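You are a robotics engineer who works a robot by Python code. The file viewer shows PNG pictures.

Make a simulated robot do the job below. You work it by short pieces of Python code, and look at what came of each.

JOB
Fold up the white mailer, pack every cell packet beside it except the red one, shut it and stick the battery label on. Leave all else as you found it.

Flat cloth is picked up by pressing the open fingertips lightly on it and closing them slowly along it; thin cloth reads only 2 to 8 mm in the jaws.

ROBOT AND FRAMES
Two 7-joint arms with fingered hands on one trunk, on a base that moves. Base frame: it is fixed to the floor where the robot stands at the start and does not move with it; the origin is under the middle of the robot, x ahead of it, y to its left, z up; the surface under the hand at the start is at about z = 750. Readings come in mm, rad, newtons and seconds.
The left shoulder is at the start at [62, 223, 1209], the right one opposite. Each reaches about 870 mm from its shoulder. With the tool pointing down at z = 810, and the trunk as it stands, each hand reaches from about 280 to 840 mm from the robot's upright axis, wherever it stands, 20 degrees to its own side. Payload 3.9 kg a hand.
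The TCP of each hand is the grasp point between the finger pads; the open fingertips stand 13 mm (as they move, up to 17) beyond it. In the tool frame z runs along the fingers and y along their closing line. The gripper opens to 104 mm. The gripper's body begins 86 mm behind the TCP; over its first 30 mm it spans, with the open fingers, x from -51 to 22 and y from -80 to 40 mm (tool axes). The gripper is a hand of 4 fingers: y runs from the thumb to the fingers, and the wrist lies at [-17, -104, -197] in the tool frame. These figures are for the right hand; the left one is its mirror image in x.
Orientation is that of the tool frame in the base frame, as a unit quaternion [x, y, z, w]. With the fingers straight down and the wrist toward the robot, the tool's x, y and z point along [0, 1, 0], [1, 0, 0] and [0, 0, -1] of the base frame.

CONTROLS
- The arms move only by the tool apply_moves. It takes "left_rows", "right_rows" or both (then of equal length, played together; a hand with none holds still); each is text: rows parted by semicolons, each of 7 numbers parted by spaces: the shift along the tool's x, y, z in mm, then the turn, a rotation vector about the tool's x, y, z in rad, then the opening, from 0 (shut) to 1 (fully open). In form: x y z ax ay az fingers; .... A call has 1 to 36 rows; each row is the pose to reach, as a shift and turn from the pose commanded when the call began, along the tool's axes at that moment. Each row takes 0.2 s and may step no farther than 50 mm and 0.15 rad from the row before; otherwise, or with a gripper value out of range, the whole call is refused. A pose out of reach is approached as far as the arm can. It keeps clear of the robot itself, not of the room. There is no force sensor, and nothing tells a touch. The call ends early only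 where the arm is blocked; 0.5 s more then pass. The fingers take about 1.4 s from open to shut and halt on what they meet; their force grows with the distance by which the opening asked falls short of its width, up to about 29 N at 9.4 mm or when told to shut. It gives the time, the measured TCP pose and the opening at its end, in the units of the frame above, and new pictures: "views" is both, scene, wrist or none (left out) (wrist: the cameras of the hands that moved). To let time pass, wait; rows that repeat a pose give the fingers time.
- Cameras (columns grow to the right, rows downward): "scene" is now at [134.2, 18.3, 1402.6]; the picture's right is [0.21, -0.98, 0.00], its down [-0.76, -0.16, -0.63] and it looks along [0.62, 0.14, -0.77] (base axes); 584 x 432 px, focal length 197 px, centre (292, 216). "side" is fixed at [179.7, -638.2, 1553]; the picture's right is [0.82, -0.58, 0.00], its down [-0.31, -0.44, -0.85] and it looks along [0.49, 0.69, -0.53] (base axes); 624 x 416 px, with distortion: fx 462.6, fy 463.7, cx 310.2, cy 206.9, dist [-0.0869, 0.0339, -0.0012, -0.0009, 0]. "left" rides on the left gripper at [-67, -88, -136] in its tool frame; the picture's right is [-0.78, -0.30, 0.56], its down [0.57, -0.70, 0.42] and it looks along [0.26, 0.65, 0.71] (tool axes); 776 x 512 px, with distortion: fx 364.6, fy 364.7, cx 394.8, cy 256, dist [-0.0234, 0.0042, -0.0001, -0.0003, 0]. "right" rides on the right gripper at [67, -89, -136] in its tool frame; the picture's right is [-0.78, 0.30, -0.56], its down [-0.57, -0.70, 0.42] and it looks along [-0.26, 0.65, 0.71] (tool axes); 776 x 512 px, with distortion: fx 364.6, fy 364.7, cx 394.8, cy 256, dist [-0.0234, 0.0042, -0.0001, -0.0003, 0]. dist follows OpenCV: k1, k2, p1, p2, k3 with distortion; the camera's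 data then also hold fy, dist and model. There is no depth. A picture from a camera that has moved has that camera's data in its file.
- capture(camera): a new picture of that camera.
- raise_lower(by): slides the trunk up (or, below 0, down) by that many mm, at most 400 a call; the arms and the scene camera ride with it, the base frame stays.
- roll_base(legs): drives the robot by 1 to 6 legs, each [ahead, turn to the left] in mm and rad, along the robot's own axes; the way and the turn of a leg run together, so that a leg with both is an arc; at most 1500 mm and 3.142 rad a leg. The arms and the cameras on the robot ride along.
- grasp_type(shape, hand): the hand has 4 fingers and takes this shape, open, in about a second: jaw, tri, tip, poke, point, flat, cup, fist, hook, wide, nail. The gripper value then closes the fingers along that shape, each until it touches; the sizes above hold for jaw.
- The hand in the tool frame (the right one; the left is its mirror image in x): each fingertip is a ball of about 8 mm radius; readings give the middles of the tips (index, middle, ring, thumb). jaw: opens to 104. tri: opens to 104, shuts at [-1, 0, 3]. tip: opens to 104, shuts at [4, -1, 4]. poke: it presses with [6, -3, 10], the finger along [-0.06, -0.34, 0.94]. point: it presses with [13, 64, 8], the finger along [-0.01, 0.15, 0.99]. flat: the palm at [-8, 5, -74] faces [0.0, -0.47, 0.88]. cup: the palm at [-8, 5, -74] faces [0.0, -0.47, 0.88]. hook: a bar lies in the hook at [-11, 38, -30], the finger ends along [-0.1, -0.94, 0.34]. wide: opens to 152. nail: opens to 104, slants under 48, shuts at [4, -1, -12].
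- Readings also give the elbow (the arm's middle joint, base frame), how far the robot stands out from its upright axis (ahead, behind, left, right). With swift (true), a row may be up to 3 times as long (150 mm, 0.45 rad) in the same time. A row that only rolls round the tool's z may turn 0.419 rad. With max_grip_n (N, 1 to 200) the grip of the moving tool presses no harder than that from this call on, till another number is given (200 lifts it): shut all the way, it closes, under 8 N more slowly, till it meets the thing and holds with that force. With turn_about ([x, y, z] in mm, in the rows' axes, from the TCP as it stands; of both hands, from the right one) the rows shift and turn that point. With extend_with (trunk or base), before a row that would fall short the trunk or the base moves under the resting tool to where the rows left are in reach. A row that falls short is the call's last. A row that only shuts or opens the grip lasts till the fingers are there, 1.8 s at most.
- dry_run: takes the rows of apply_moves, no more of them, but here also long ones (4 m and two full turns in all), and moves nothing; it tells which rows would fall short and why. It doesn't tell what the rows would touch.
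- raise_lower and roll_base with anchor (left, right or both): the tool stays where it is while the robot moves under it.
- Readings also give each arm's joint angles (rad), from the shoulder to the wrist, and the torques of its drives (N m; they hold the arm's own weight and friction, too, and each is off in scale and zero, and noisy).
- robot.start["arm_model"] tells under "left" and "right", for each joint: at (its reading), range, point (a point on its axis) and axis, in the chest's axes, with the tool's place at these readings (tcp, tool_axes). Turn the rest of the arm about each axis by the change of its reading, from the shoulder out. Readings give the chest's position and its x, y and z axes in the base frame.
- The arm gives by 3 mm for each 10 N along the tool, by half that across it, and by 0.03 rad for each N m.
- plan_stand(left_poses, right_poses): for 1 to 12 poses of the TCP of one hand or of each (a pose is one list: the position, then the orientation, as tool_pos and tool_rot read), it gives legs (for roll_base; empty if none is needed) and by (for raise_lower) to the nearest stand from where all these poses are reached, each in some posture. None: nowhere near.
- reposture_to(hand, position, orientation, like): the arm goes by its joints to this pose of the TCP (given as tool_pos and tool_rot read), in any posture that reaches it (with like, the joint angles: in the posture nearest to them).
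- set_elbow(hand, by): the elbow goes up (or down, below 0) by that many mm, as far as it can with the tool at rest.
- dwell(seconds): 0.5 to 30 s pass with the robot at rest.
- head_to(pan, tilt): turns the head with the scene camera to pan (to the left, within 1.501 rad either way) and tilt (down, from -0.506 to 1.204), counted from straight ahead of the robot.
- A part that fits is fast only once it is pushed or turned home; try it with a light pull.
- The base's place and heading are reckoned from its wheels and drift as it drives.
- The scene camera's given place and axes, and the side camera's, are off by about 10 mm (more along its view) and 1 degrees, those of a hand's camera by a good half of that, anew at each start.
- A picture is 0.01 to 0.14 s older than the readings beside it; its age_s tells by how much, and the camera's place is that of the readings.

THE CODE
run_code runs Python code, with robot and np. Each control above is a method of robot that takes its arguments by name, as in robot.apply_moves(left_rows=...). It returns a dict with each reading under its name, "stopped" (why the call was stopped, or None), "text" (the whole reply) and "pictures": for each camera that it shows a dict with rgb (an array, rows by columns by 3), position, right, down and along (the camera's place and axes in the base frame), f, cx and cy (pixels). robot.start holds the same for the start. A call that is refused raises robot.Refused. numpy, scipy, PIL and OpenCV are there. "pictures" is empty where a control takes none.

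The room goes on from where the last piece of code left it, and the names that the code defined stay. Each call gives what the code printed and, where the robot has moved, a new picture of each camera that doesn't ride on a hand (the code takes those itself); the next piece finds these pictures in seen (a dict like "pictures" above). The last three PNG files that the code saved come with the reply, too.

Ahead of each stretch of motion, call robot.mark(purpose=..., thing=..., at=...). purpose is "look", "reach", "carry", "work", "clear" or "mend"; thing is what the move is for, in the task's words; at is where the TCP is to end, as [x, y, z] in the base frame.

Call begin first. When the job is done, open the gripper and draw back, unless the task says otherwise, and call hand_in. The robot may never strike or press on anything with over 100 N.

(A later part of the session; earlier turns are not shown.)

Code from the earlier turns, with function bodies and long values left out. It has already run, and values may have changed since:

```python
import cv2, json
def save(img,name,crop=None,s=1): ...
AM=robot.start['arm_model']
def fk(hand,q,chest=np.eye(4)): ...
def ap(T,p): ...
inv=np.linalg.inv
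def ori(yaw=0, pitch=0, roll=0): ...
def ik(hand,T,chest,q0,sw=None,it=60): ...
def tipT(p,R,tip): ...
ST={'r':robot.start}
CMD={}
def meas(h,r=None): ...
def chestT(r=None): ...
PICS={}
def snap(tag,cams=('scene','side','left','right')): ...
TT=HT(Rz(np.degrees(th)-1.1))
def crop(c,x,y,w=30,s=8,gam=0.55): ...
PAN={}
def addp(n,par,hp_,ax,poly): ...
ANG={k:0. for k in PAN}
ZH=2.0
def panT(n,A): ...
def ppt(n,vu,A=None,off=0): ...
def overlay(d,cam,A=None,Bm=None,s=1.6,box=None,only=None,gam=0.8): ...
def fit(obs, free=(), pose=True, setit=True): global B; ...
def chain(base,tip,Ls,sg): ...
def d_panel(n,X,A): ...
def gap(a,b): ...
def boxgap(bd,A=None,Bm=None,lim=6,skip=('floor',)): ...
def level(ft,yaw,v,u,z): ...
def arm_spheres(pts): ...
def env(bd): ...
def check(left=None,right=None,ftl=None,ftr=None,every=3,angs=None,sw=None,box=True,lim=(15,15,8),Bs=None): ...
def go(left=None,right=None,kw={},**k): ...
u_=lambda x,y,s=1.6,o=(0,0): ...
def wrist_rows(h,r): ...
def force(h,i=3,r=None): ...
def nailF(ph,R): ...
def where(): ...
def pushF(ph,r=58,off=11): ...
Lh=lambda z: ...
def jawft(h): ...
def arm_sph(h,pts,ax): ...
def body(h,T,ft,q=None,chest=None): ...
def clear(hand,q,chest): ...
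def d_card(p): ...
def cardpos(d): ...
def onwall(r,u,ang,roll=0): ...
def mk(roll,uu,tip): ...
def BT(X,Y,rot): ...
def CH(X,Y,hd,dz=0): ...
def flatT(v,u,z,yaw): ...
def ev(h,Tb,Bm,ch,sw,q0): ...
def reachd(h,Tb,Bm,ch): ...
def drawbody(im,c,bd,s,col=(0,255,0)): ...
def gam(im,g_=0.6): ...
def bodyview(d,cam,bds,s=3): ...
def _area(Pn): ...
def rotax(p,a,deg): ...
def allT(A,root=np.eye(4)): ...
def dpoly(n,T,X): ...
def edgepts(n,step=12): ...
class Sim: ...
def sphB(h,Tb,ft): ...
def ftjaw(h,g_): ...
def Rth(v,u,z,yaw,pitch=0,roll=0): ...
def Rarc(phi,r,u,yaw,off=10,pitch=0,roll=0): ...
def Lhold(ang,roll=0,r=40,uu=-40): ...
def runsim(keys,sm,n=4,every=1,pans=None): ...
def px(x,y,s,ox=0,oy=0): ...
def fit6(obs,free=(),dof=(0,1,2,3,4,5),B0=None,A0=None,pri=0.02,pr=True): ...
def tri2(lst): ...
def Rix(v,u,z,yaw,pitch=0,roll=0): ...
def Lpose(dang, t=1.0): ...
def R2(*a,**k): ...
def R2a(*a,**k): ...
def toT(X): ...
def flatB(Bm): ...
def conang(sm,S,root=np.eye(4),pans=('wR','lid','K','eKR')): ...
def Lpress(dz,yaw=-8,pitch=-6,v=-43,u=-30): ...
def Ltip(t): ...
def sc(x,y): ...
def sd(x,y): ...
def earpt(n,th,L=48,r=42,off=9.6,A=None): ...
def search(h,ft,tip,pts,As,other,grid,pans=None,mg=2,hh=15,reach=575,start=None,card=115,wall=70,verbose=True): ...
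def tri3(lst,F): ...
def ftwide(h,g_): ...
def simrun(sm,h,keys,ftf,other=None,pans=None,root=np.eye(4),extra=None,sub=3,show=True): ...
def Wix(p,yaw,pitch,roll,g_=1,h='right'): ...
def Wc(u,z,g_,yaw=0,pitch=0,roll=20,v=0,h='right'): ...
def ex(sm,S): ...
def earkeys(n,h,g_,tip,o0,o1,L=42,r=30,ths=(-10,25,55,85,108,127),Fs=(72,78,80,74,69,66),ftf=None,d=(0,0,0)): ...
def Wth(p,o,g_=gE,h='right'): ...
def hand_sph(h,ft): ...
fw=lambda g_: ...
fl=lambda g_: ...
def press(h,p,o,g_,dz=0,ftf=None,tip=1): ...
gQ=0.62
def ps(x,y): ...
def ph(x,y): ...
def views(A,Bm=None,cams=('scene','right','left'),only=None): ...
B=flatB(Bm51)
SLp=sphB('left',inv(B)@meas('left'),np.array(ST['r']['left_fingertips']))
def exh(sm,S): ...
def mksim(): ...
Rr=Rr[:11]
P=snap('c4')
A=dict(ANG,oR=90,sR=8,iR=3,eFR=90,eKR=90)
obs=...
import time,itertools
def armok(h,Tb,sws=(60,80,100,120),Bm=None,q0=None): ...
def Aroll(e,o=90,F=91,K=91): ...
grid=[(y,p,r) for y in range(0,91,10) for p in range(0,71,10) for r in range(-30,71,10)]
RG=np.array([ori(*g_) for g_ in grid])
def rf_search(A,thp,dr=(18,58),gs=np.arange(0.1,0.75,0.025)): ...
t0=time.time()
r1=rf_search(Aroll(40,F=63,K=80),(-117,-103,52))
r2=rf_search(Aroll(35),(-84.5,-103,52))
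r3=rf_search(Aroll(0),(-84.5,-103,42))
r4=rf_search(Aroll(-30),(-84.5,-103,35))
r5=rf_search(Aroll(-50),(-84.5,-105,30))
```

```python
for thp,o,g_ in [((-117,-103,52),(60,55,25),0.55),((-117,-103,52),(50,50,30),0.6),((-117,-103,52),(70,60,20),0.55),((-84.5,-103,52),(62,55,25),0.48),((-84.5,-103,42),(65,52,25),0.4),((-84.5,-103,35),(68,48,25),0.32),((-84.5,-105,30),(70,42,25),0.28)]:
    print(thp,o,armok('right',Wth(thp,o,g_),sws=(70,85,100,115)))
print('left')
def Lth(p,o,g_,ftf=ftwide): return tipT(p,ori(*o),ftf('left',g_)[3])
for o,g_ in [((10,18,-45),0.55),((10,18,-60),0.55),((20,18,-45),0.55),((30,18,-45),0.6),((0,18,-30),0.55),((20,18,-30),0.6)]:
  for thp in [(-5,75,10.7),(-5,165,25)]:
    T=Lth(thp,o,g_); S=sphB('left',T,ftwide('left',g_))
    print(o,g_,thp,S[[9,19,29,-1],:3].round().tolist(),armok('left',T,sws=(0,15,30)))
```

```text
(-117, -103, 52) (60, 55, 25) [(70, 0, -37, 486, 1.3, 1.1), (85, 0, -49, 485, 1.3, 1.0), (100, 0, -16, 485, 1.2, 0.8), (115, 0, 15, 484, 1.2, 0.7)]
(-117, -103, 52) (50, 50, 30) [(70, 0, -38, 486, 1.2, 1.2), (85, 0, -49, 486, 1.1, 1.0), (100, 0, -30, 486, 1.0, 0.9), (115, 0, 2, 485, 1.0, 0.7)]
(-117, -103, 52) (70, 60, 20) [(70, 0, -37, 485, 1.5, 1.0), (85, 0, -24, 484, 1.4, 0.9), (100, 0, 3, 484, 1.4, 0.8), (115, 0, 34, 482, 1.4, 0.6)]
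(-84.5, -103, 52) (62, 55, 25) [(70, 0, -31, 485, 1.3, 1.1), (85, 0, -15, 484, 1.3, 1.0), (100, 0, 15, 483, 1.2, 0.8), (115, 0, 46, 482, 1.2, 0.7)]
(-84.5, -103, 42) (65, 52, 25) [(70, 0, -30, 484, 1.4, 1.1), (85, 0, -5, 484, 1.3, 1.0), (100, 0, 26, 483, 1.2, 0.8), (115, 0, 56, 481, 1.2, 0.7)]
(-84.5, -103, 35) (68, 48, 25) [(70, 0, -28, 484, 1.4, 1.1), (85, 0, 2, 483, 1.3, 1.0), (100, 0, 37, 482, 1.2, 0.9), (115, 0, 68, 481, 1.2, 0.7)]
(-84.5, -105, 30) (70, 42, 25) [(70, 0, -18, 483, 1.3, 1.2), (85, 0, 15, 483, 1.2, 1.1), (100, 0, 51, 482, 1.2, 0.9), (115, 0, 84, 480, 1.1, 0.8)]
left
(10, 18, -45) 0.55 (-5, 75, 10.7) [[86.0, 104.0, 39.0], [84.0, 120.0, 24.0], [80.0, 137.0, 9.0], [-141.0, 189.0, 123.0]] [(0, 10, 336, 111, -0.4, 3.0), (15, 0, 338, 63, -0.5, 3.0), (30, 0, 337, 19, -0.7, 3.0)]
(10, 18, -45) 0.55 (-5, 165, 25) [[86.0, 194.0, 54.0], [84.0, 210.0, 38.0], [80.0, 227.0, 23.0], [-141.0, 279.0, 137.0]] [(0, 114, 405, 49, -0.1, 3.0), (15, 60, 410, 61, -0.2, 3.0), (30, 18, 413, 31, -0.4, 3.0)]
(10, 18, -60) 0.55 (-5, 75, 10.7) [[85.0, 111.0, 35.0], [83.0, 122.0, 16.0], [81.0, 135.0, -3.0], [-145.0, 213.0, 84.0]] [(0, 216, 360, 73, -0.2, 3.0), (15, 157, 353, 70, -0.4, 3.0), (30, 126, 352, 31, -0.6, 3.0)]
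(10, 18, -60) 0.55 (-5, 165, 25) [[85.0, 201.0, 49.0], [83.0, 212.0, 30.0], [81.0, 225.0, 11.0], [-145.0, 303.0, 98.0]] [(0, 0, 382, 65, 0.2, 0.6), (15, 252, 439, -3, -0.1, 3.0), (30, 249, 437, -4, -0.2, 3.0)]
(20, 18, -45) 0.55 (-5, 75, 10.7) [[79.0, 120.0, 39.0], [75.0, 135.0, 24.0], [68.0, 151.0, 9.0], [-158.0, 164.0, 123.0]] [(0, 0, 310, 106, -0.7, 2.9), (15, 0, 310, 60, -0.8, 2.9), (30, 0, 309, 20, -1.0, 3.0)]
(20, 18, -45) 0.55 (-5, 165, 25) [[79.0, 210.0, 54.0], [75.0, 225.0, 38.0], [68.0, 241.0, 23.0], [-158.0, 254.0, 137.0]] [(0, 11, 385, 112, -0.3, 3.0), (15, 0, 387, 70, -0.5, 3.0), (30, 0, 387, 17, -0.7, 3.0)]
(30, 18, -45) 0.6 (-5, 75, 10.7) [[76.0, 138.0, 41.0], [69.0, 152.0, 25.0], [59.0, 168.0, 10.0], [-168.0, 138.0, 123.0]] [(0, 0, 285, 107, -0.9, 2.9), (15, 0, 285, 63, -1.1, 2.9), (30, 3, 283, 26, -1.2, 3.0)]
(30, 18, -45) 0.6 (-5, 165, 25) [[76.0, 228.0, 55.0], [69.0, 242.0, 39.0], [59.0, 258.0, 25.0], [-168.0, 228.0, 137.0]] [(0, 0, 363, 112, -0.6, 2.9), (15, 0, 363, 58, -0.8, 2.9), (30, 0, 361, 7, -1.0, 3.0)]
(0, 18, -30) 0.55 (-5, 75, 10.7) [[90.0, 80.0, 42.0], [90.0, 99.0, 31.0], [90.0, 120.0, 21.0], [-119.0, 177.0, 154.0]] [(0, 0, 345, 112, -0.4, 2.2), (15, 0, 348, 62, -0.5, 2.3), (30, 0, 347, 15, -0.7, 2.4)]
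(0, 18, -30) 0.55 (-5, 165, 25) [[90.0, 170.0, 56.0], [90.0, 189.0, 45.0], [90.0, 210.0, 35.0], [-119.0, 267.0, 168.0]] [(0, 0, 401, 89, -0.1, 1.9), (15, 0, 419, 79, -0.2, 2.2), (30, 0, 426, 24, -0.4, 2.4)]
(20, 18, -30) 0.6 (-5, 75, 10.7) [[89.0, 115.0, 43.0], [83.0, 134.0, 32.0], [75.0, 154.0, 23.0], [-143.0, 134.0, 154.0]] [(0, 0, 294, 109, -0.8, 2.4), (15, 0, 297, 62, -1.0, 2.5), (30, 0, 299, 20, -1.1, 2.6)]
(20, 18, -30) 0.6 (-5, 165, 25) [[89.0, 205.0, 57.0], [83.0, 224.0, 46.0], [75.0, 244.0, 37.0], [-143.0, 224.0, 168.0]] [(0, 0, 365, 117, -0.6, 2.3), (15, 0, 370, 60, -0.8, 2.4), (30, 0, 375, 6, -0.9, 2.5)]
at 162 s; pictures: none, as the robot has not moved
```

```python
for thp,o,g_ in [((-117,-103,52),(60,55,25),0.55),((-117,-103,52),(70,60,20),0.55),((-84.5,-103,52),(62,55,25),0.48)]:
    print(thp,o,armok('right',Wth(thp,o,g_),sws=(120,130,140,150,160)))
gridL=[(y,p,r) for y in range(-20,41,10) for p in range(5,51,5) for r in range(-60,-9,10)]
RGL=np.array([ori(*g_) for g_ in gridL]); gsL=np.arange(0.3,1.001,0.025)
S0s=[sphB('left',np.eye(4),ftwide('left',g_)) for g_ in gsL]; rad=S0s[0][:,3]
XL=np.array([np.einsum('gij,sj->gsi',RGL,S0[:,:3]-S0[39,:3]) for S0 in S0s])  # g,ori,sph,3
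def kgrip(thp,Kang):
    A=dict(ANG,K=Kang,lid=0,F=64); Ts=allT(A); T=Ts['K']
    tipsX=XL[:,:,[9,19,29]]+thp; L=(tipsX-T[:3,3])@T[:3,:3]
    onK=(L[...,1]<112)&(L[...,0]<140)&(L[...,0]>75.5+25)
    gp=np.where(onK,-(L[...,2]-ZH)-9.25,99); gm=gp.min(2)   # g,ori
    j=np.abs(gm).argmin(0); i=np.arange(len(gridL)); ok=np.abs(gm[j,i])<3
    X=XL[j,i]+thp; out={}
    for n in ('K','lid','wL','F','eFL'):
        out[n]=(dpoly(n,Ts[n],X.reshape(-1,3))[0].reshape(X.shape[:2])-rad-1.25).min(1)
    low=(X[...,2]-rad); low[:,37:40]=99
    return ok,gsL[j],out,low.min(1),L[j,i],X
res=[]
for thp in [(v,u,10.7) for v in (-35,-15,5,25) for u in (60,75,90)]:
    a=kgrip(np.array(thp),62); b=kgrip(np.array(thp),90); c=kgrip(np.array(thp),76)
    for i in np.where(a[0]&b[0]&c[0]&(a[1]<0.95))[0]:
        m=min(min(x[2]['lid'][i],x[2]['wL'][i],x[2]['K'][i]+8,x[2]['F'][i],x[2]['eFL'][i],x[3][i]-2) for x in (a,b,c))
        res.append((m,thp,gridL[i],round(a[1][i],2),round(b[1][i],2),b[5][i,[9,19,29,-1]].round().tolist(),[round(x[2]['wL'][i]) for x in (a,b,c)]))
res.sort(key=lambda r:-r[0]); print(len(res))
for r in res[:12]: print(r)
print()
for r in [r for r in res if r[2][2]>=-40][:20]: print(r)
```

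```text
(-117, -103, 52) (60, 55, 25) [(120, 0, 25, 483, 1.2, 0.6), (130, 0, 41, 482, 1.2, 0.5), (140, 0, 56, 480, 1.2, 0.4), (150, 0, 67, 478, 1.3, 0.3), (160, 0, 75, 476, 1.4, 0.2)]
(-117, -103, 52) (70, 60, 20) [(120, 0, 43, 482, 1.4, 0.6), (130, 0, 60, 480, 1.4, 0.5), (140, 0, 74, 479, 1.4, 0.4), (150, 0, 86, 477, 1.4, 0.3), (160, 0, 95, 475, 1.5, 0.2)]
(-84.5, -103, 52) (62, 55, 25) [(120, 0, 55, 481, 1.2, 0.6), (130, 0, 71, 480, 1.2, 0.5), (140, 0, 84, 478, 1.3, 0.4), (150, 0, 94, 476, 1.3, 0.4), (160, 0, 102, 474, 1.4, 0.3)]
936
(np.float64(-1.139241474430829), (-15, 75, 10.7), (10, 15, -40), np.float64(0.78), np.float64(0.6), [[86.0, 100.0, 37.0], [83.0, 117.0, 23.0], [79.0, 137.0, 11.0], [-136.0, 185.0, 138.0]], [3, 0, 4])
(np.float64(-1.2394920674825105), (-15, 90, 10.7), (10, 10, -30), np.float64(0.7), np.float64(0.58), [[85.0, 106.0, 30.0], [83.0, 125.0, 19.0], [79.0, 146.0, 10.0], [-119.0, 183.0, 166.0]], [8, -1, 5])
(np.float64(-1.6509544918597303), (-15, 75, 10.7), (0, 20, -50), np.float64(0.78), np.float64(0.6), [[86.0, 94.0, 41.0], [87.0, 108.0, 24.0], [86.0, 126.0, 9.0], [-131.0, 217.0, 108.0]], [-1, 1, 4])
(np.float64(-1.7644356872200913), (5, 75, 10.7), (0, 25, -50), np.float64(0.68), np.float64(0.48), [[85.0, 97.0, 43.0], [85.0, 111.0, 26.0], [85.0, 126.0, 10.0], [-135.0, 208.0, 100.0]], [-2, 0, 3])
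(np.float64(-1.8385905276933237), (25, 75, 10.7), (0, 30, -50), np.float64(0.55), np.float64(0.35), [[85.0, 95.0, 40.0], [85.0, 109.0, 25.0], [85.0, 123.0, 8.0], [-136.0, 194.0, 89.0]], [-1, 1, 2])
(np.float64(-2.156763951009127), (-15, 60, 10.7), (20, 10, -30), np.float64(0.75), np.float64(0.6), [[84.0, 94.0, 30.0], [79.0, 113.0, 19.0], [71.0, 133.0, 10.0], [-132.0, 134.0, 166.0]], [7, -1, 7])
(np.float64(-2.2140917519116137), (-15, 90, 10.7), (0, 15, -40), np.float64(0.73), np.float64(0.58), [[85.0, 97.0, 37.0], [86.0, 115.0, 23.0], [85.0, 134.0, 10.0], [-117.0, 219.0, 138.0]], [2, 0, 1])
(np.float64(-2.301902794906761), (-15, 75, 10.7), (20, 10, -20), np.float64(0.7), np.float64(0.6), [[86.0, 106.0, 30.0], [79.0, 126.0, 22.0], [71.0, 148.0, 17.0], [-122.0, 122.0, 182.0]], [11, -2, 3])
(np.float64(-2.5132934259997413), (-35, 60, 10.7), (20, 10, -30), np.float64(0.9), np.float64(0.75), [[85.0, 103.0, 35.0], [80.0, 122.0, 23.0], [71.0, 143.0, 14.0], [-140.0, 136.0, 163.0]], [8, -1, 5])
(np.float64(-2.564719046076501), (5, 90, 10.7), (-20, 35, -60), np.float64(0.68), np.float64(0.48), [[86.0, 101.0, 45.0], [90.0, 112.0, 27.0], [94.0, 123.0, 7.0], [-108.0, 262.0, 62.0]], [-2, 11, 7])
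(np.float64(-2.6166025859369437), (-35, 75, 10.7), (10, 10, -30), np.float64(0.85), np.float64(0.7), [[83.0, 95.0, 33.0], [81.0, 114.0, 21.0], [76.0, 137.0, 12.0], [-129.0, 168.0, 164.0]], [5, -2, 2])
(np.float64(-2.705282185817328), (5, 60, 10.7), (20, 15, -40), np.float64(0.65), np.float64(0.5), [[86.0, 97.0, 35.0], [81.0, 113.0, 22.0], [74.0, 130.0, 8.0], [-141.0, 144.0, 138.0]], [8, -1, 7])

(np.float64(-1.139241474430829), (-15, 75, 10.7), (10, 15, -40), np.float64(0.78), np.float64(0.6), [[86.0, 100.0, 37.0], [83.0, 117.0, 23.0], [79.0, 137.0, 11.0], [-136.0, 185.0, 138.0]], [3, 0, 4])
(np.float64(-1.2394920674825105), (-15, 90, 10.7), (10, 10, -30), np.float64(0.7), np.float64(0.58), [[85.0, 106.0, 30.0], [83.0, 125.0, 19.0], [79.0, 146.0, 10.0], [-119.0, 183.0, 166.0]], [8, -1, 5])
(np.float64(-2.156763951009127), (-15, 60, 10.7), (20, 10, -30), np.float64(0.75), np.float64(0.6), [[84.0, 94.0, 30.0], [79.0, 113.0, 19.0], [71.0, 133.0, 10.0], [-132.0, 134.0, 166.0]], [7, -1, 7])
(np.float64(-2.2140917519116137), (-15, 90, 10.7), (0, 15, -40), np.float64(0.73), np.float64(0.58), [[85.0, 97.0, 37.0], [86.0, 115.0, 23.0], [85.0, 134.0, 10.0], [-117.0, 219.0, 138.0]], [2, 0, 1])
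(np.float64(-2.301902794906761), (-15, 75, 10.7), (20, 10, -20), np.float64(0.7), np.float64(0.6), [[86.0, 106.0, 30.0], [79.0, 126.0, 22.0], [71.0, 148.0, 17.0], [-122.0, 122.0, 182.0]], [11, -2, 3])
(np.float64(-2.5132934259997413), (-35, 60, 10.7), (20, 10, -30), np.float64(0.9), np.float64(0.75), [[85.0, 103.0, 35.0], [80.0, 122.0, 23.0], [71.0, 143.0, 14.0], [-140.0, 136.0, 163.0]], [8, -1, 5])
(np.float64(-2.6166025859369437), (-35, 75, 10.7), (10, 10, -30), np.float64(0.85), np.float64(0.7), [[83.0, 95.0, 33.0], [81.0, 114.0, 21.0], [76.0, 137.0, 12.0], [-129.0, 168.0, 164.0]], [5, -2, 2])
(np.float64(-2.705282185817328), (5, 60, 10.7), (20, 15, -40), np.float64(0.65), np.float64(0.5), [[86.0, 97.0, 35.0], [81.0, 113.0, 22.0], [74.0, 130.0, 8.0], [-141.0, 144.0, 138.0]], [8, -1, 7])
(np.float64(-2.910525461971675), (-15, 60, 10.7), (20, 15, -30), np.float64(0.83), np.float64(0.63), [[84.0, 100.0, 39.0], [79.0, 118.0, 28.0], [70.0, 139.0, 19.0], [-143.0, 125.0, 159.0]], [-1, -3, 3])
(np.float64(-3.1180279416393155), (5, 90, 10.7), (0, 20, -40), np.float64(0.63), np.float64(0.45), [[84.0, 101.0, 39.0], [85.0, 117.0, 26.0], [84.0, 134.0, 12.0], [-122.0, 212.0, 130.0]], [0, -3, -1])
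(np.float64(-3.12618752893977), (25, 60, 10.7), (20, 20, -40), np.float64(0.55), np.float64(0.35), [[83.0, 90.0, 35.0], [78.0, 105.0, 22.0], [73.0, 120.0, 8.0], [-142.0, 127.0, 128.0]], [3, -2, 1])
(np.float64(-3.1502039498824654), (5, 60, 10.7), (20, 10, -30), np.float64(0.58), np.float64(0.45), [[83.0, 87.0, 28.0], [78.0, 104.0, 18.0], [71.0, 123.0, 7.0], [-122.0, 130.0, 166.0]], [9, -3, 2])
(np.float64(-3.2813330780524916), (-35, 90, 10.7), (0, 15, -40), np.float64(0.9), np.float64(0.73), [[86.0, 100.0, 42.0], [88.0, 118.0, 27.0], [87.0, 139.0, 14.0], [-125.0, 218.0, 137.0]], [-3, -3, -1])
(np.float64(-3.4543348176641944), (25, 60, 10.7), (30, 15, -30), np.float64(0.53), np.float64(0.38), [[85.0, 96.0, 32.0], [77.0, 112.0, 22.0], [68.0, 128.0, 11.0], [-129.0, 91.0, 157.0]], [7, -3, 0])
(np.float64(-3.5210744770520535), (5, 75, 10.7), (10, 15, -40), np.float64(0.6), np.float64(0.45), [[84.0, 95.0, 34.0], [82.0, 111.0, 20.0], [79.0, 129.0, 6.0], [-128.0, 182.0, 138.0]], [6, -2, 2])
(np.float64(-3.677822580681454), (5, 75, 10.7), (10, 20, -40), np.float64(0.65), np.float64(0.48), [[84.0, 100.0, 40.0], [82.0, 117.0, 27.0], [79.0, 134.0, 13.0], [-140.0, 174.0, 130.0]], [2, -4, 3])
(np.float64(-3.8086087453500763), (5, 75, 10.7), (20, 10, -30), np.float64(0.58), np.float64(0.45), [[83.0, 102.0, 28.0], [78.0, 119.0, 18.0], [71.0, 138.0, 7.0], [-122.0, 145.0, 166.0]], [11, -4, 4])
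(np.float64(-3.8927645911809003), (25, 90, 10.7), (0, 20, -40), np.float64(0.48), np.float64(0.3), [[83.0, 97.0, 33.0], [83.0, 112.0, 20.0], [83.0, 128.0, 6.0], [-113.0, 210.0, 127.0]], [-2, -4, -2])
(np.float64(-3.9233722470510477), (-15, 75, 10.7), (10, 10, -30), np.float64(0.7), np.float64(0.58), [[85.0, 91.0, 30.0], [83.0, 110.0, 19.0], [79.0, 131.0, 10.0], [-119.0, 168.0, 166.0]], [6, -2, 2])
(np.float64(-3.947166200238918), (25, 75, 10.7), (10, 25, -40), np.float64(0.55), np.float64(0.35), [[85.0, 97.0, 39.0], [82.0, 113.0, 26.0], [80.0, 129.0, 12.0], [-141.0, 160.0, 118.0]], [-1, -4, 0])
at 162 s; pictures: none, as the robot has not moved
```

```python
TLc=inv(B)@CMD['left']; ftm=np.array(ST['r']['left_fingertips']); print(ftm, fl(gQ))
pm=ap(TLc,fl(gQ)[1])
def Lclose(g_): return tipT(pm,TLc[:3,:3],fl(g_)[1])
dLm=(inv(B)@meas('left'))@inv(TLc)
for g_ in (0.62,0.5,0.4,0.3,0.25,0.2,0.15):
    S=sphB('left',dLm@Lclose(g_),fl(g_)); Fa=60
    while Fa<110 and (dpoly('F',allT(dict(ANG,F=Fa))['F'],S[30:40,:3])[0]-S[30:40,3]-1.25).min()<0: Fa+=1
    d_=dpoly('F',allT(dict(ANG,F=Fa))['F'],S[:,:3])[0]-S[:,3]-1.25
    print(g_,Fa,'sph',30+int(d_[30:40].argmin()),'fing gap %.1f'%d_[:30].min(),S[[19,39],:3].round().tolist())
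def mksim2(F=80): 
    return Sim(dict(ANG,F=F),dict(eFR=62,eKR=67,F=F,K=62,oR=37),['oR','sR','iR','eFR','eKR'],pp=[('eFR','oR'),('eKR','oR'),('eFR','iR'),('eKR','iR'),('eFR','sR'),('eKR','sR')])
T0=inv(B)@CMD['right']
ks=[(T0,0.6,0)]+[(Wth(p,o,g_),g_,n) for p,o,g_,n in [((-30,-124,96),(70,38,6),0.55,1),((-31,-115,101),(70,36,7),0.5,1),((-32,-106,100),(70,34,8),0.45,1),((-33,-99,96),(70,32,9),0.4,1),((-34,-95,92),(70,30,10),0.35,1)]]
sm=mksim2(); Rr=simrun(sm,'right',ks,ftwide,other=SLp,pans=['oR','sR','iR','eFR','eKR'],extra=exh)
check(None,Rr,ftr=fw,box=False,every=2)
```

```text
[[-10.4  40.    4.2]
 [ 10.6  39.8   4. ]
 [ 32.9  39.4   1.1]
 [ -0.2 -41.3   2.7]] [[-10.1  39.6   3.4]
 [ 11.   40.2   4. ]
 [ 33.1  40.2   0. ]
 [ -0.  -40.6   1.8]]
0.62 60 sph 33 fing gap 13.0 [[-54.0, 20.0, 11.0], [-135.0, 16.0, 21.0]]
0.5 63 sph 33 fing gap 13.0 [[-54.0, 20.0, 11.0], [-123.0, 15.0, 19.0]]
0.4 70 sph 33 fing gap 12.9 [[-54.0, 20.0, 11.0], [-112.0, 14.0, 18.0]]
0.3 76 sph 32 fing gap 12.5 [[-54.0, 20.0, 11.0], [-102.0, 13.0, 17.0]]
0.25 79 sph 32 fing gap 12.3 [[-54.0, 20.0, 11.0], [-97.0, 13.0, 17.0]]
0.2 83 sph 32 fing gap 11.9 [[-54.0, 20.0, 11.0], [-92.0, 12.0, 16.0]]
0.15 86 sph 39 fing gap 11.5 [[-54.0, 20.0, 11.0], [-87.0, 12.0, 16.0]]
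1 g0.55 ix [ -7. -48. 157.] th [ -30. -124.   96.] low88 oR=87 sR=14 iR=11 eFR=89 eKR=89 | iR<39@(-30,-210,-9) 0.9N hh68 end(-93,147) gl87
2 g0.50 ix [ -9. -44. 155.] th [ -31. -115.  101.] low92 oR=88 sR=21 iR=17 eFR=89 eKR=91 | iR<39@(-31,-216,-9) 1.0N hh63 end(-76,138) gl69
3 g0.45 ix [-12. -39. 148.] th [ -32. -106.  100.] low92 oR=89 sR=28 iR=23 eFR=90 eKR=97 | iR<39@(-32,-217,-9) 1.3N hh55 end(-61,126) gl52
4 g0.40 ix [-14. -37. 138.] th [-33. -99.  96.] low88 oR=63 sR=53 iR=48 eFR=84 eKR=100 | iR<39@(-33,-250,-9) 1.5N hh47 end(-79,92) gl66
5 g0.35 ix [-17. -38. 128.] th [-34. -95.  92.] low84 oR=63 sR=55 iR=50 eFR=84 eKR=113 | iR<39@(-34,-252,-9) 2.1N hh41 end(-77,87) gl65
 1 hh(69, palm, iT) | r e0 sw104 j6 0.8 j7 0.8 env(116, 263, 92.5) 
 3 hh(51, palm, iT) | r e0 sw103 j6 0.8 j7 0.8 env(117, 270, 87.5) 
 4 hh(45, palm, iT) | r e0 sw104 j6 0.7 j7 0.9 env(119, 271, 83.5)
at 162 s; pictures: none, as the robot has not moved
```

```python
ks=[(T0,0.6,0)]+[(Wth(p,o,g_),g_,n) for p,o,g_,n in [((-29,-126,94),(70,38,6),0.56,1),((-30,-121,97),(70,37,7),0.52,1),((-31,-114,97),(70,36,8),0.48,1),((-32,-108,95.5),(70,35,9),0.44,1),((-33,-104,93.5),(70,34,10),0.40,1)]]
sm=mksim2(); Rr=simrun(sm,'right',ks,ftwide,other=SLp,pans=['oR','sR','iR','eFR','eKR'],extra=exh)
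Lr=[(B@Lclose(g_),g_) for g_ in (0.54,0.46,0.38,0.30,0.22,0.22,0.22,0.22)]
Rr2=[(CMD['right'],0.6)]*3+Rr
check(Lr,Rr2,ftl=fl,ftr=fw,box=False,every=2)
```

```text
1 g0.56 ix [ -6. -49. 156.] th [ -29. -126.   94.] low85 oR=87 sR=13 iR=9 eFR=89 eKR=88 | iR<39@(-29,-208,-9) 0.9N hh68 end(-97,148) gl92
2 g0.52 ix [ -8. -48. 154.] th [ -30. -121.   97.] low88 oR=88 sR=16 iR=12 eFR=89 eKR=90 | iR<39@(-30,-211,-9) 0.9N hh66 end(-87,145) gl81
3 g0.48 ix [ -9. -46. 150.] th [ -31. -114.   97.] low88 oR=90 sR=22 iR=18 eFR=90 eKR=95 | iR<39@(-31,-211,-9) 1.4N hh61 end(-70,136) gl63
4 g0.44 ix [-11. -43. 144.] th [ -32. -108.   96.] low87 oR=91 sR=30 iR=22 eFR=92 eKR=100 | iR<39@(-32,-211,-9) 1.8N hh55 end(-57,123) gl47
5 g0.40 ix [-13. -43. 137.] th [ -33. -104.   94.] low85 oR=89 sR=41 iR=27 eFR=90 eKR=104 | iR<39@(-33,-213,-9) 2.2N hh51 end(-49,107) gl36
 1 hh(62, palm, iT) | l e0 sw27 j6 -1.2 j7 1.7 env(167, 45, -6.3)  | r e0 sw103 j6 0.9 j7 0.7 env(112, 258, 77.0) 
 3 hh(66, palm, iT) | l e0 sw28 j6 -1.2 j7 1.7 env(174, 45, -6.3)  | r e0 sw104 j6 0.9 j7 0.7 env(113, 257, 85.5) 
 5 hh(57, palm, iT) | l e0 sw28 j6 -1.2 j7 1.7 env(177, 45, -6.3)  | r e0 sw104 j6 0.8 j7 0.8 env(115, 261, 88.5) 
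 7 hh(45, palm, iT) | l e0 sw28 j6 -1.2 j7 1.7 env(177, 45, -6.3)  | r e0 sw104 j6 0.8 j7 0.8 env(116, 264, 85.0)
at 162 s; pictures: none, as the robot has not moved
```

```python
robot.mark(purpose='work',thing='front wall and right inner wall of the mailer',at=Rr2[-1][0][:3,3].round().tolist())
go(Lr,Rr2,ftl=fl,ftr=fw,box=False,every=0)
P=snap('c5')
A=dict(ANG,**{k:sm.A[k] for k in sm.dofs}); A['F']=82
views(A)
```

```text
DRY 8 ['every row is in reach']
left jaw w 17.9 tcp [-72.2   8.4  13.6] err [ 0.5 -1.7  5.3] 0.006 sw 28 clr 198 46 q [0.344, 0.145, -1.583, 1.449, -0.23, -1.241, 1.651]
   tips [[-62.7, -0.0, 11.5], [-58.3, 18.1, 10.2], [-54.0, 37.8, 10.4], [-86.7, 10.0, 12.1]]
right wide w 83.0 tcp [-18.3 -81.3 123.8] err [ 0.5 -2.8  4. ] 0.010 sw 104 clr 120 460 q [-0.087, 1.248, -0.904, 1.628, -0.145, 0.812, 0.822]
   tips [[-11.6, -39.4, 146.0], [10.1, -45.0, 145.3], [30.4, -57.9, 142.7], [-31.4, -113.3, 95.6]]
at 165 s; pictures: scene, side, a.png, b.png, c.png
```

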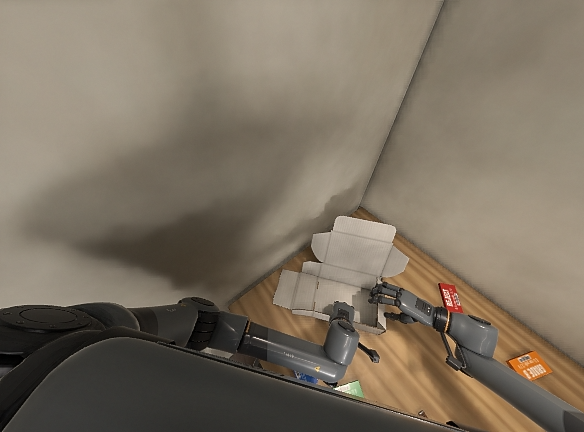

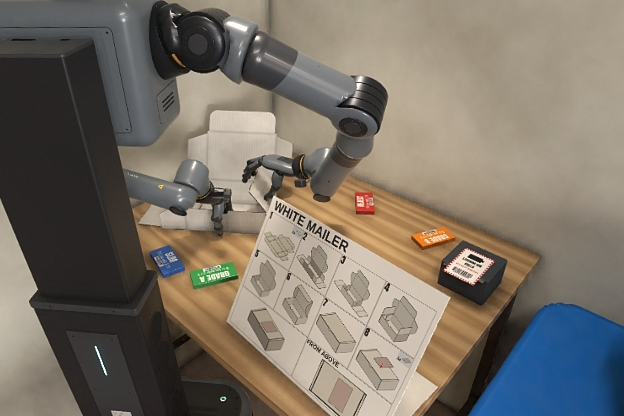

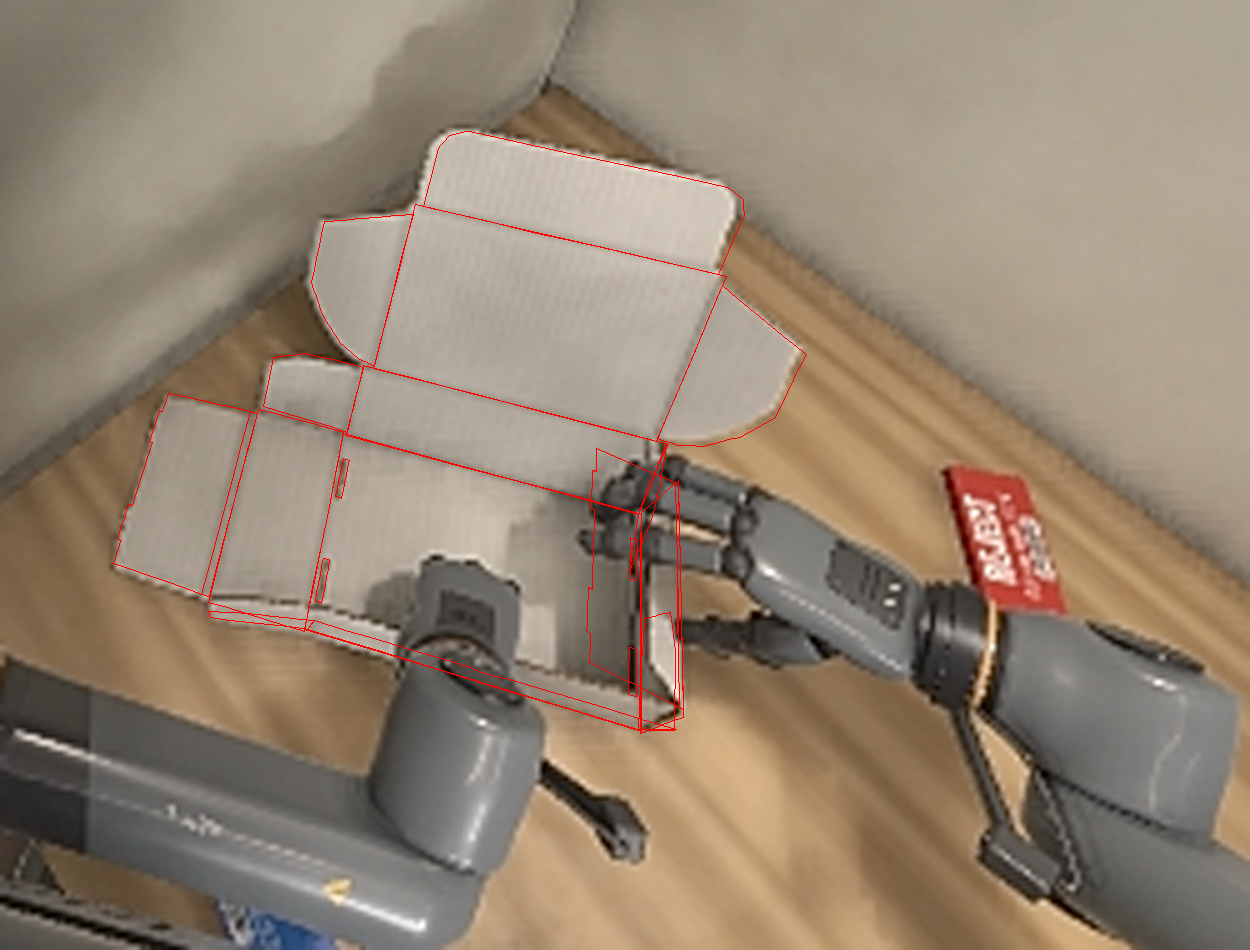

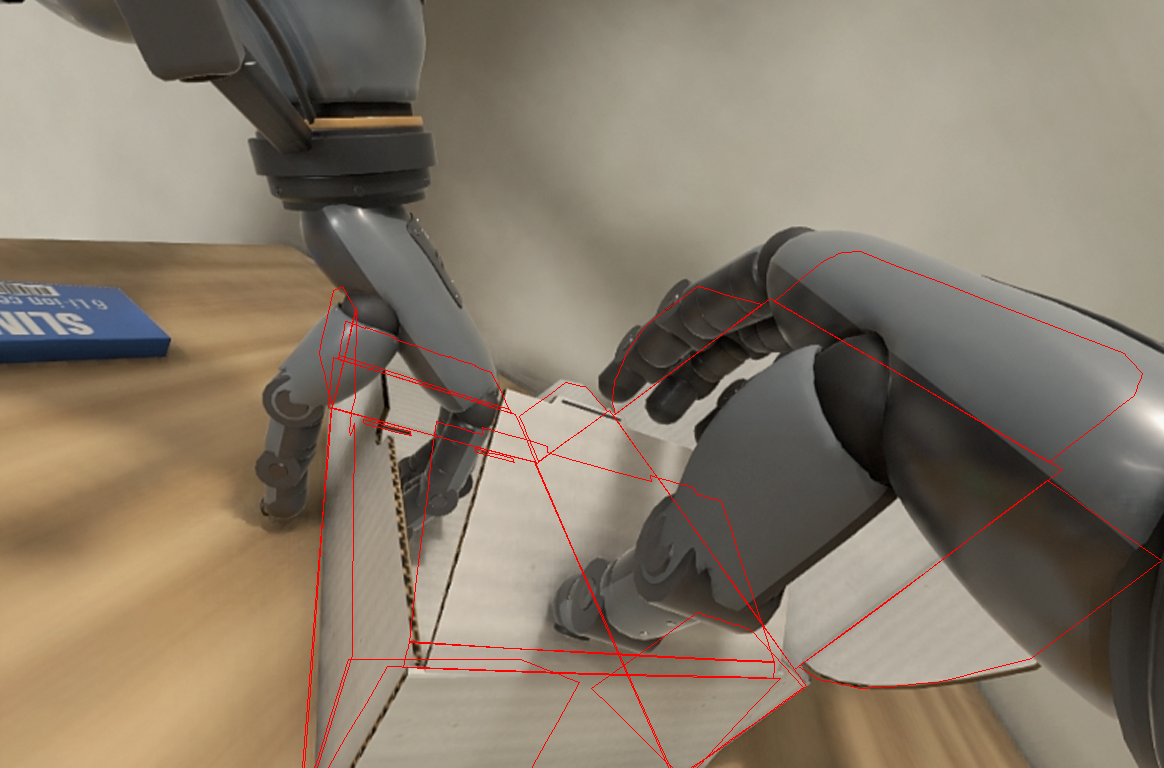

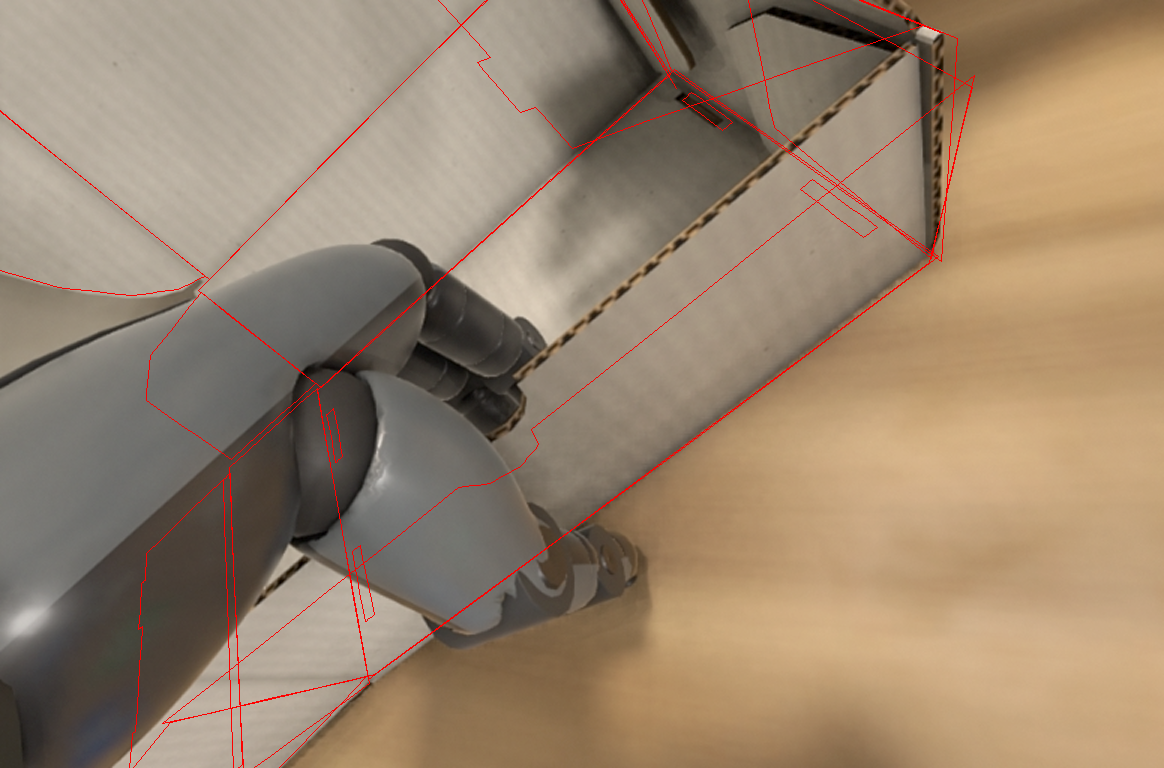

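```python
r=robot.capture(camera='right'); print({k:r[k] for k in r if 'width' in k or 'fingertips' in k or 'torque' in k})
print({k:ST['r'][k] for k in ST['r'] if 'width' in k or 'fingertips' in k or 'torque' in k})
print({k:PICS['c4']['r'][k] for k in ST['r'] if 'torque' in k})
def zoom(cam,box,name,s=5,g_=0.6):
    x0,y0,x1,y1=box; im=cv2.resize(P[cam]['rgb'][y0:y1,x0:x1],None,fx=s,fy=s,interpolation=cv2.INTER_CUBIC); save(gam(im,g_),name)
zoom('left',(380,0,660,200),'a.png',4.5); zoom('right',(220,220,580,512),'b.png',3.5); zoom('side',(200,140,340,250),'c.png',9,1.0)
```

```text
{}
{'left_gripper_width': 17.9, 'left_fingertips': [[-7.5, 10.3, 1.4], [11.0, 13.3, 1.5], [30.9, 15.8, 0.1], [0.5, -14.4, 2.9]], 'left_joint torques': [4.05, -2.66, 1.95, 2.99, -0.01, 0.15, 0.08], 'right_gripper_width': 83.0, 'right_fingertips': [[11.6, 46.1, 5.9], [-10.5, 49.5, 4.5], [-34.1, 45.9, 0.5], [-3.3, -44.3, 4.2]], 'right_joint torques': [3.69, 3.92, 3.04, 2.89, -0.11, 0.86, 0.16]}
{'left_joint torques': [3.07, -1.99, 1.52, 2.17, 0.89, 0.38, 0.09], 'right_joint torques': [5.01, 5.62, 4.8, 1.86, 0.29, 0.73, 0.09]}
at 166 s; pictures: a.png, b.png, c.png
```

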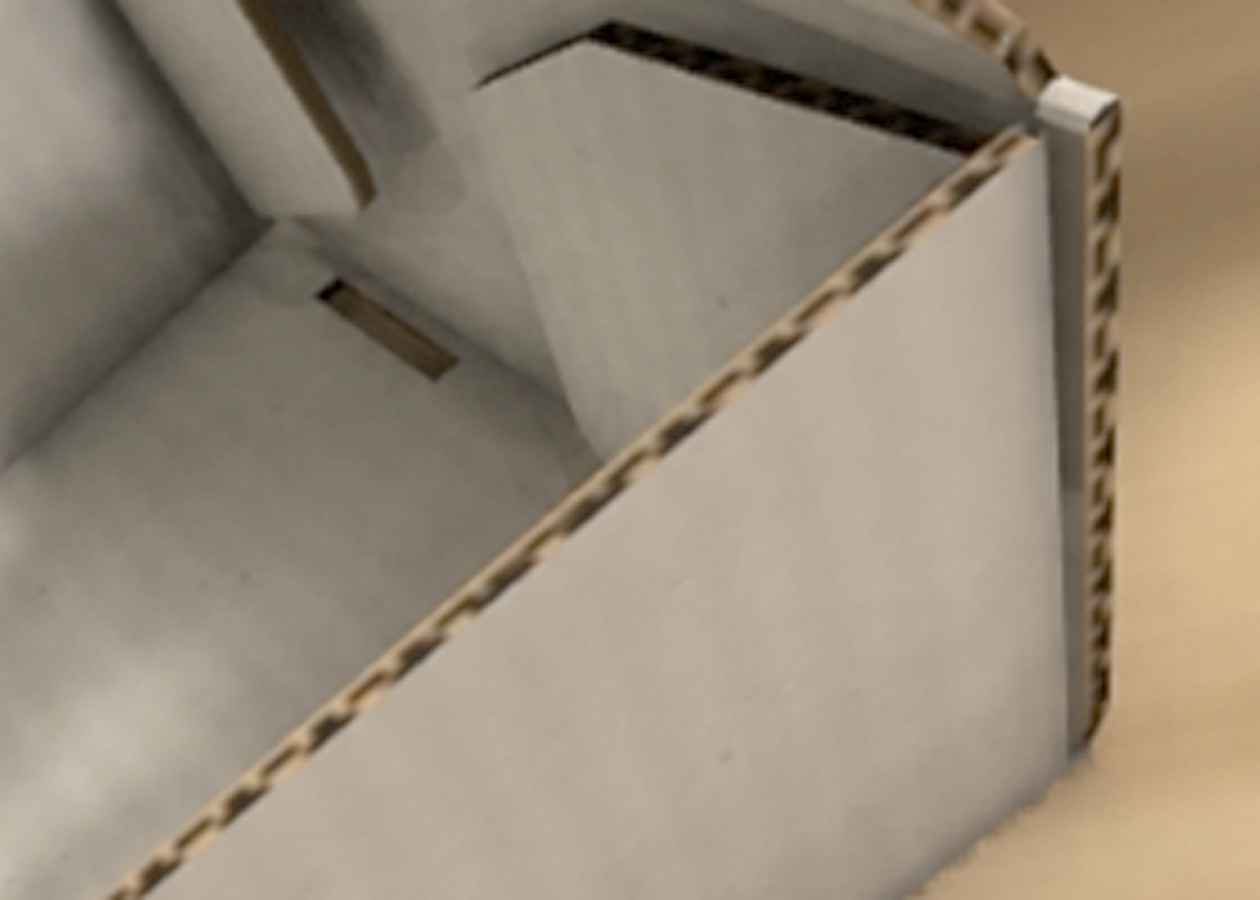

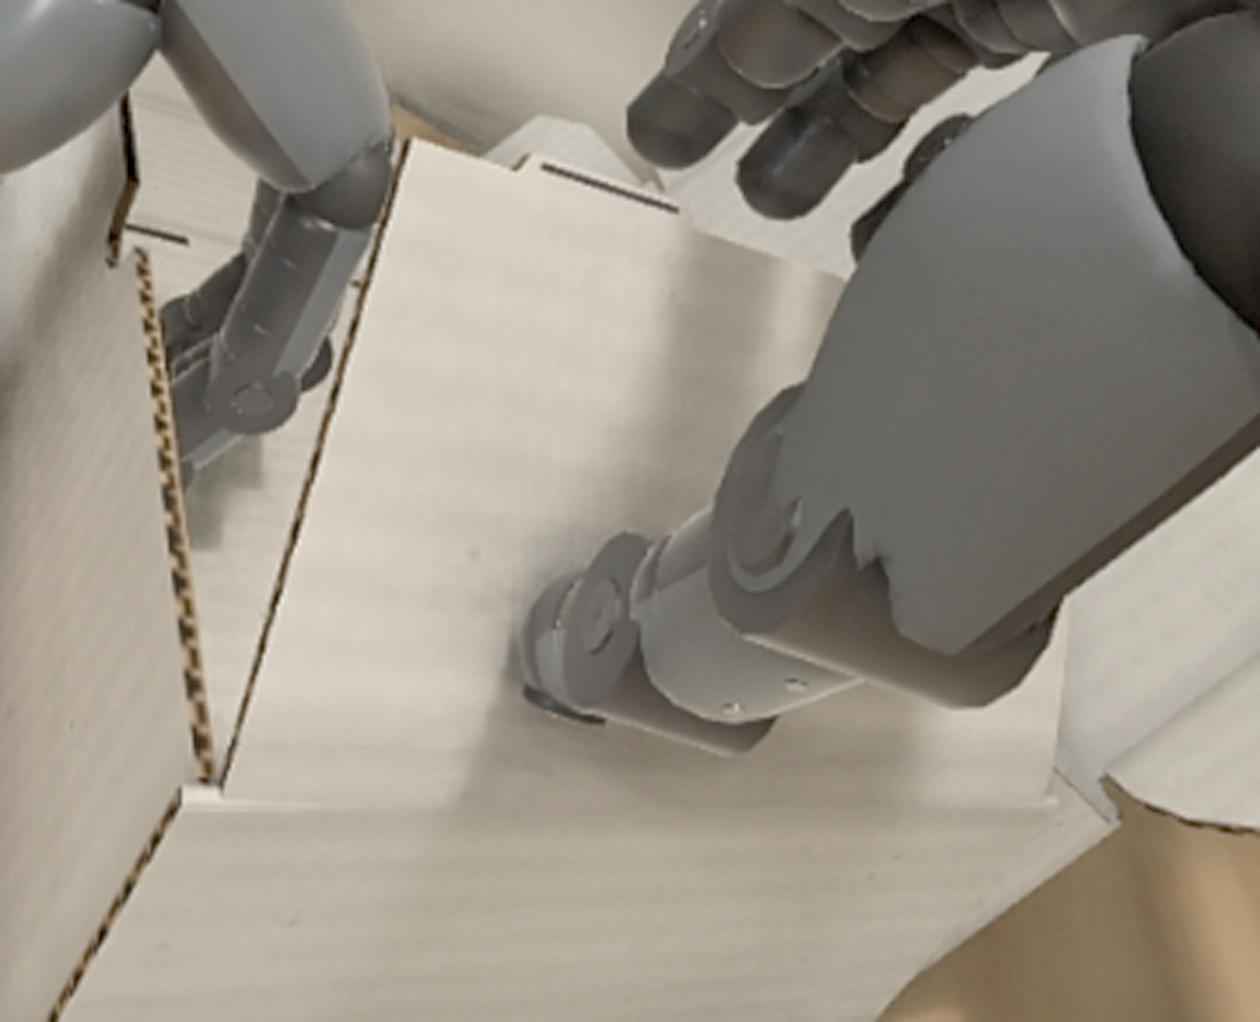

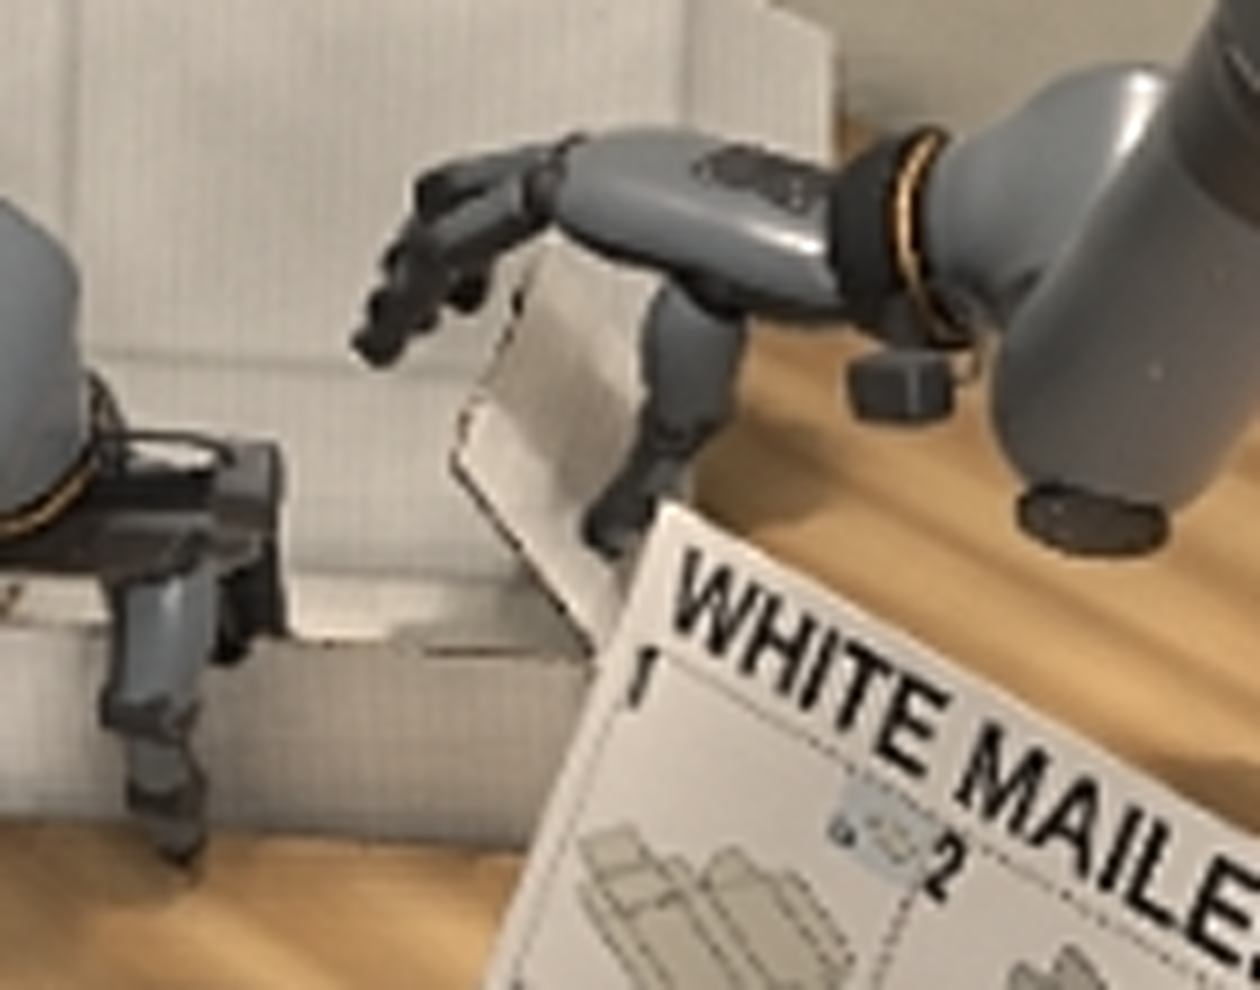

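```python
pr_=lambda x,y: px(x,y,3.5,220*3.5,220*3.5); pl_=lambda x,y: px(x,y,4.5,380*4.5,0); pd_=lambda x,y: px(x,y,9,200*9,140*9)
obs=[(P,'right','iR',(-70,-265.5),pr_(408,143)),(P,'right','iR',(-73,-196),pr_(224,790)),(P,'right','oR',(-77,-190),pr_(182,797)),(P,'right','iR',(73,-196),pr_(1053,785)),(P,'right','F',(-146.5,-115.5),pr_(207,780)),
(P,'left','F',(-146.5,-115.5),pl_(1025,132)),(P,'left','oR',(-77,-190),pl_(1100,108)),(P,'left','eFR',(-141.5,-162),pl_(602,32)),(P,'left','eFR',(-129,-186.5),pl_(477,86)),(P,'left','eKR',(79,-186.5),pl_(365,203)),(P,'left','floor',(39.5,-112),pl_(388,330)),(P,'left','floor',(75.5,-116.5),pl_(280,218)),(P,'left','oR',(-77,-118),pl_(1080,752)),
(P,'scene','wR',(267,-169),ps(802,355)),(P,'scene','wL',(267,169),ps(318,222)),(P,'scene','iL',(70,265.5),ps(167,398)),(P,'scene','iL',(-70,265.5),ps(114,566))]
Bm53,A53=fit6(obs,free=('F','oR','sR','iR','eFR','eKR','K'),dof=(0,1,5),A0=dict(ANG,F=92,oR=88,sR=22,iR=22,eFR=90,eKR=92))
def zov(cam,box,name,A,Bm,s=5,only=None): save(overlay(P,cam,A,Bm,s=s,box=box,only=only,gam=0.6),name)
zov('left',(380,0,660,200),'a.png',A53,Bm53,4.5); zov('right',(220,220,580,512),'b.png',A53,Bm53,3.5)
Ts=allT(A53)
for n in ('eKR','eFR'):
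    X=ap(Ts[n],np.c_[PAN[n][3],np.full(5,ZH)]); print(n,X.round(1).tolist(),dpoly('iR',Ts['iR'],X)[0].round(1))
print(ap(Ts['iR'],np.array([[0,-196,ZH],[0,-265.5,ZH]])))
```

```text
pose [0.9 1.  0.  0.  0.  1.5] {'F': 92.2, 'oR': 90.2, 'sR': -36.5, 'iR': 70.6, 'eFR': 90.3, 'eKR': 96.8, 'K': 62.3} res [ 0.3  2.3  1.5 -2.5 -3.2 -4.4  3.3  1.  -1.2 -2.9 -0.7 -2.9  1.2 -2.  -1.7 -2.  -0.8 -0.8  0.3  0.4 -0.7  0.8 -0.6  1.1  3.3  0.2 -0.7 -1.8 -0.3  0.3 -0.8  0.1 -0.4  1. ]
eKR [[77.1, -115.5, 5.1], [14.7, -107.1, 37.9], [38.0, -107.1, 82.2], [65.4, -110.0, 81.9], [107.6, -115.5, 63.1]] [74.1 43.3  9.9  7.7 38.5]
eFR [[-75.4, -115.5, 5.5], [-4.4, -115.2, 2.8], [-2.5, -115.2, 52.7], [-26.5, -115.3, 66.2], [-72.8, -115.5, 70.9]] [73.6 76.3 26.8 14.1  9.8]
[[   0.  -121.4   78.8]
 [   0.   -82.3  136.3]]
at 166 s; pictures: a.png, b.png
```

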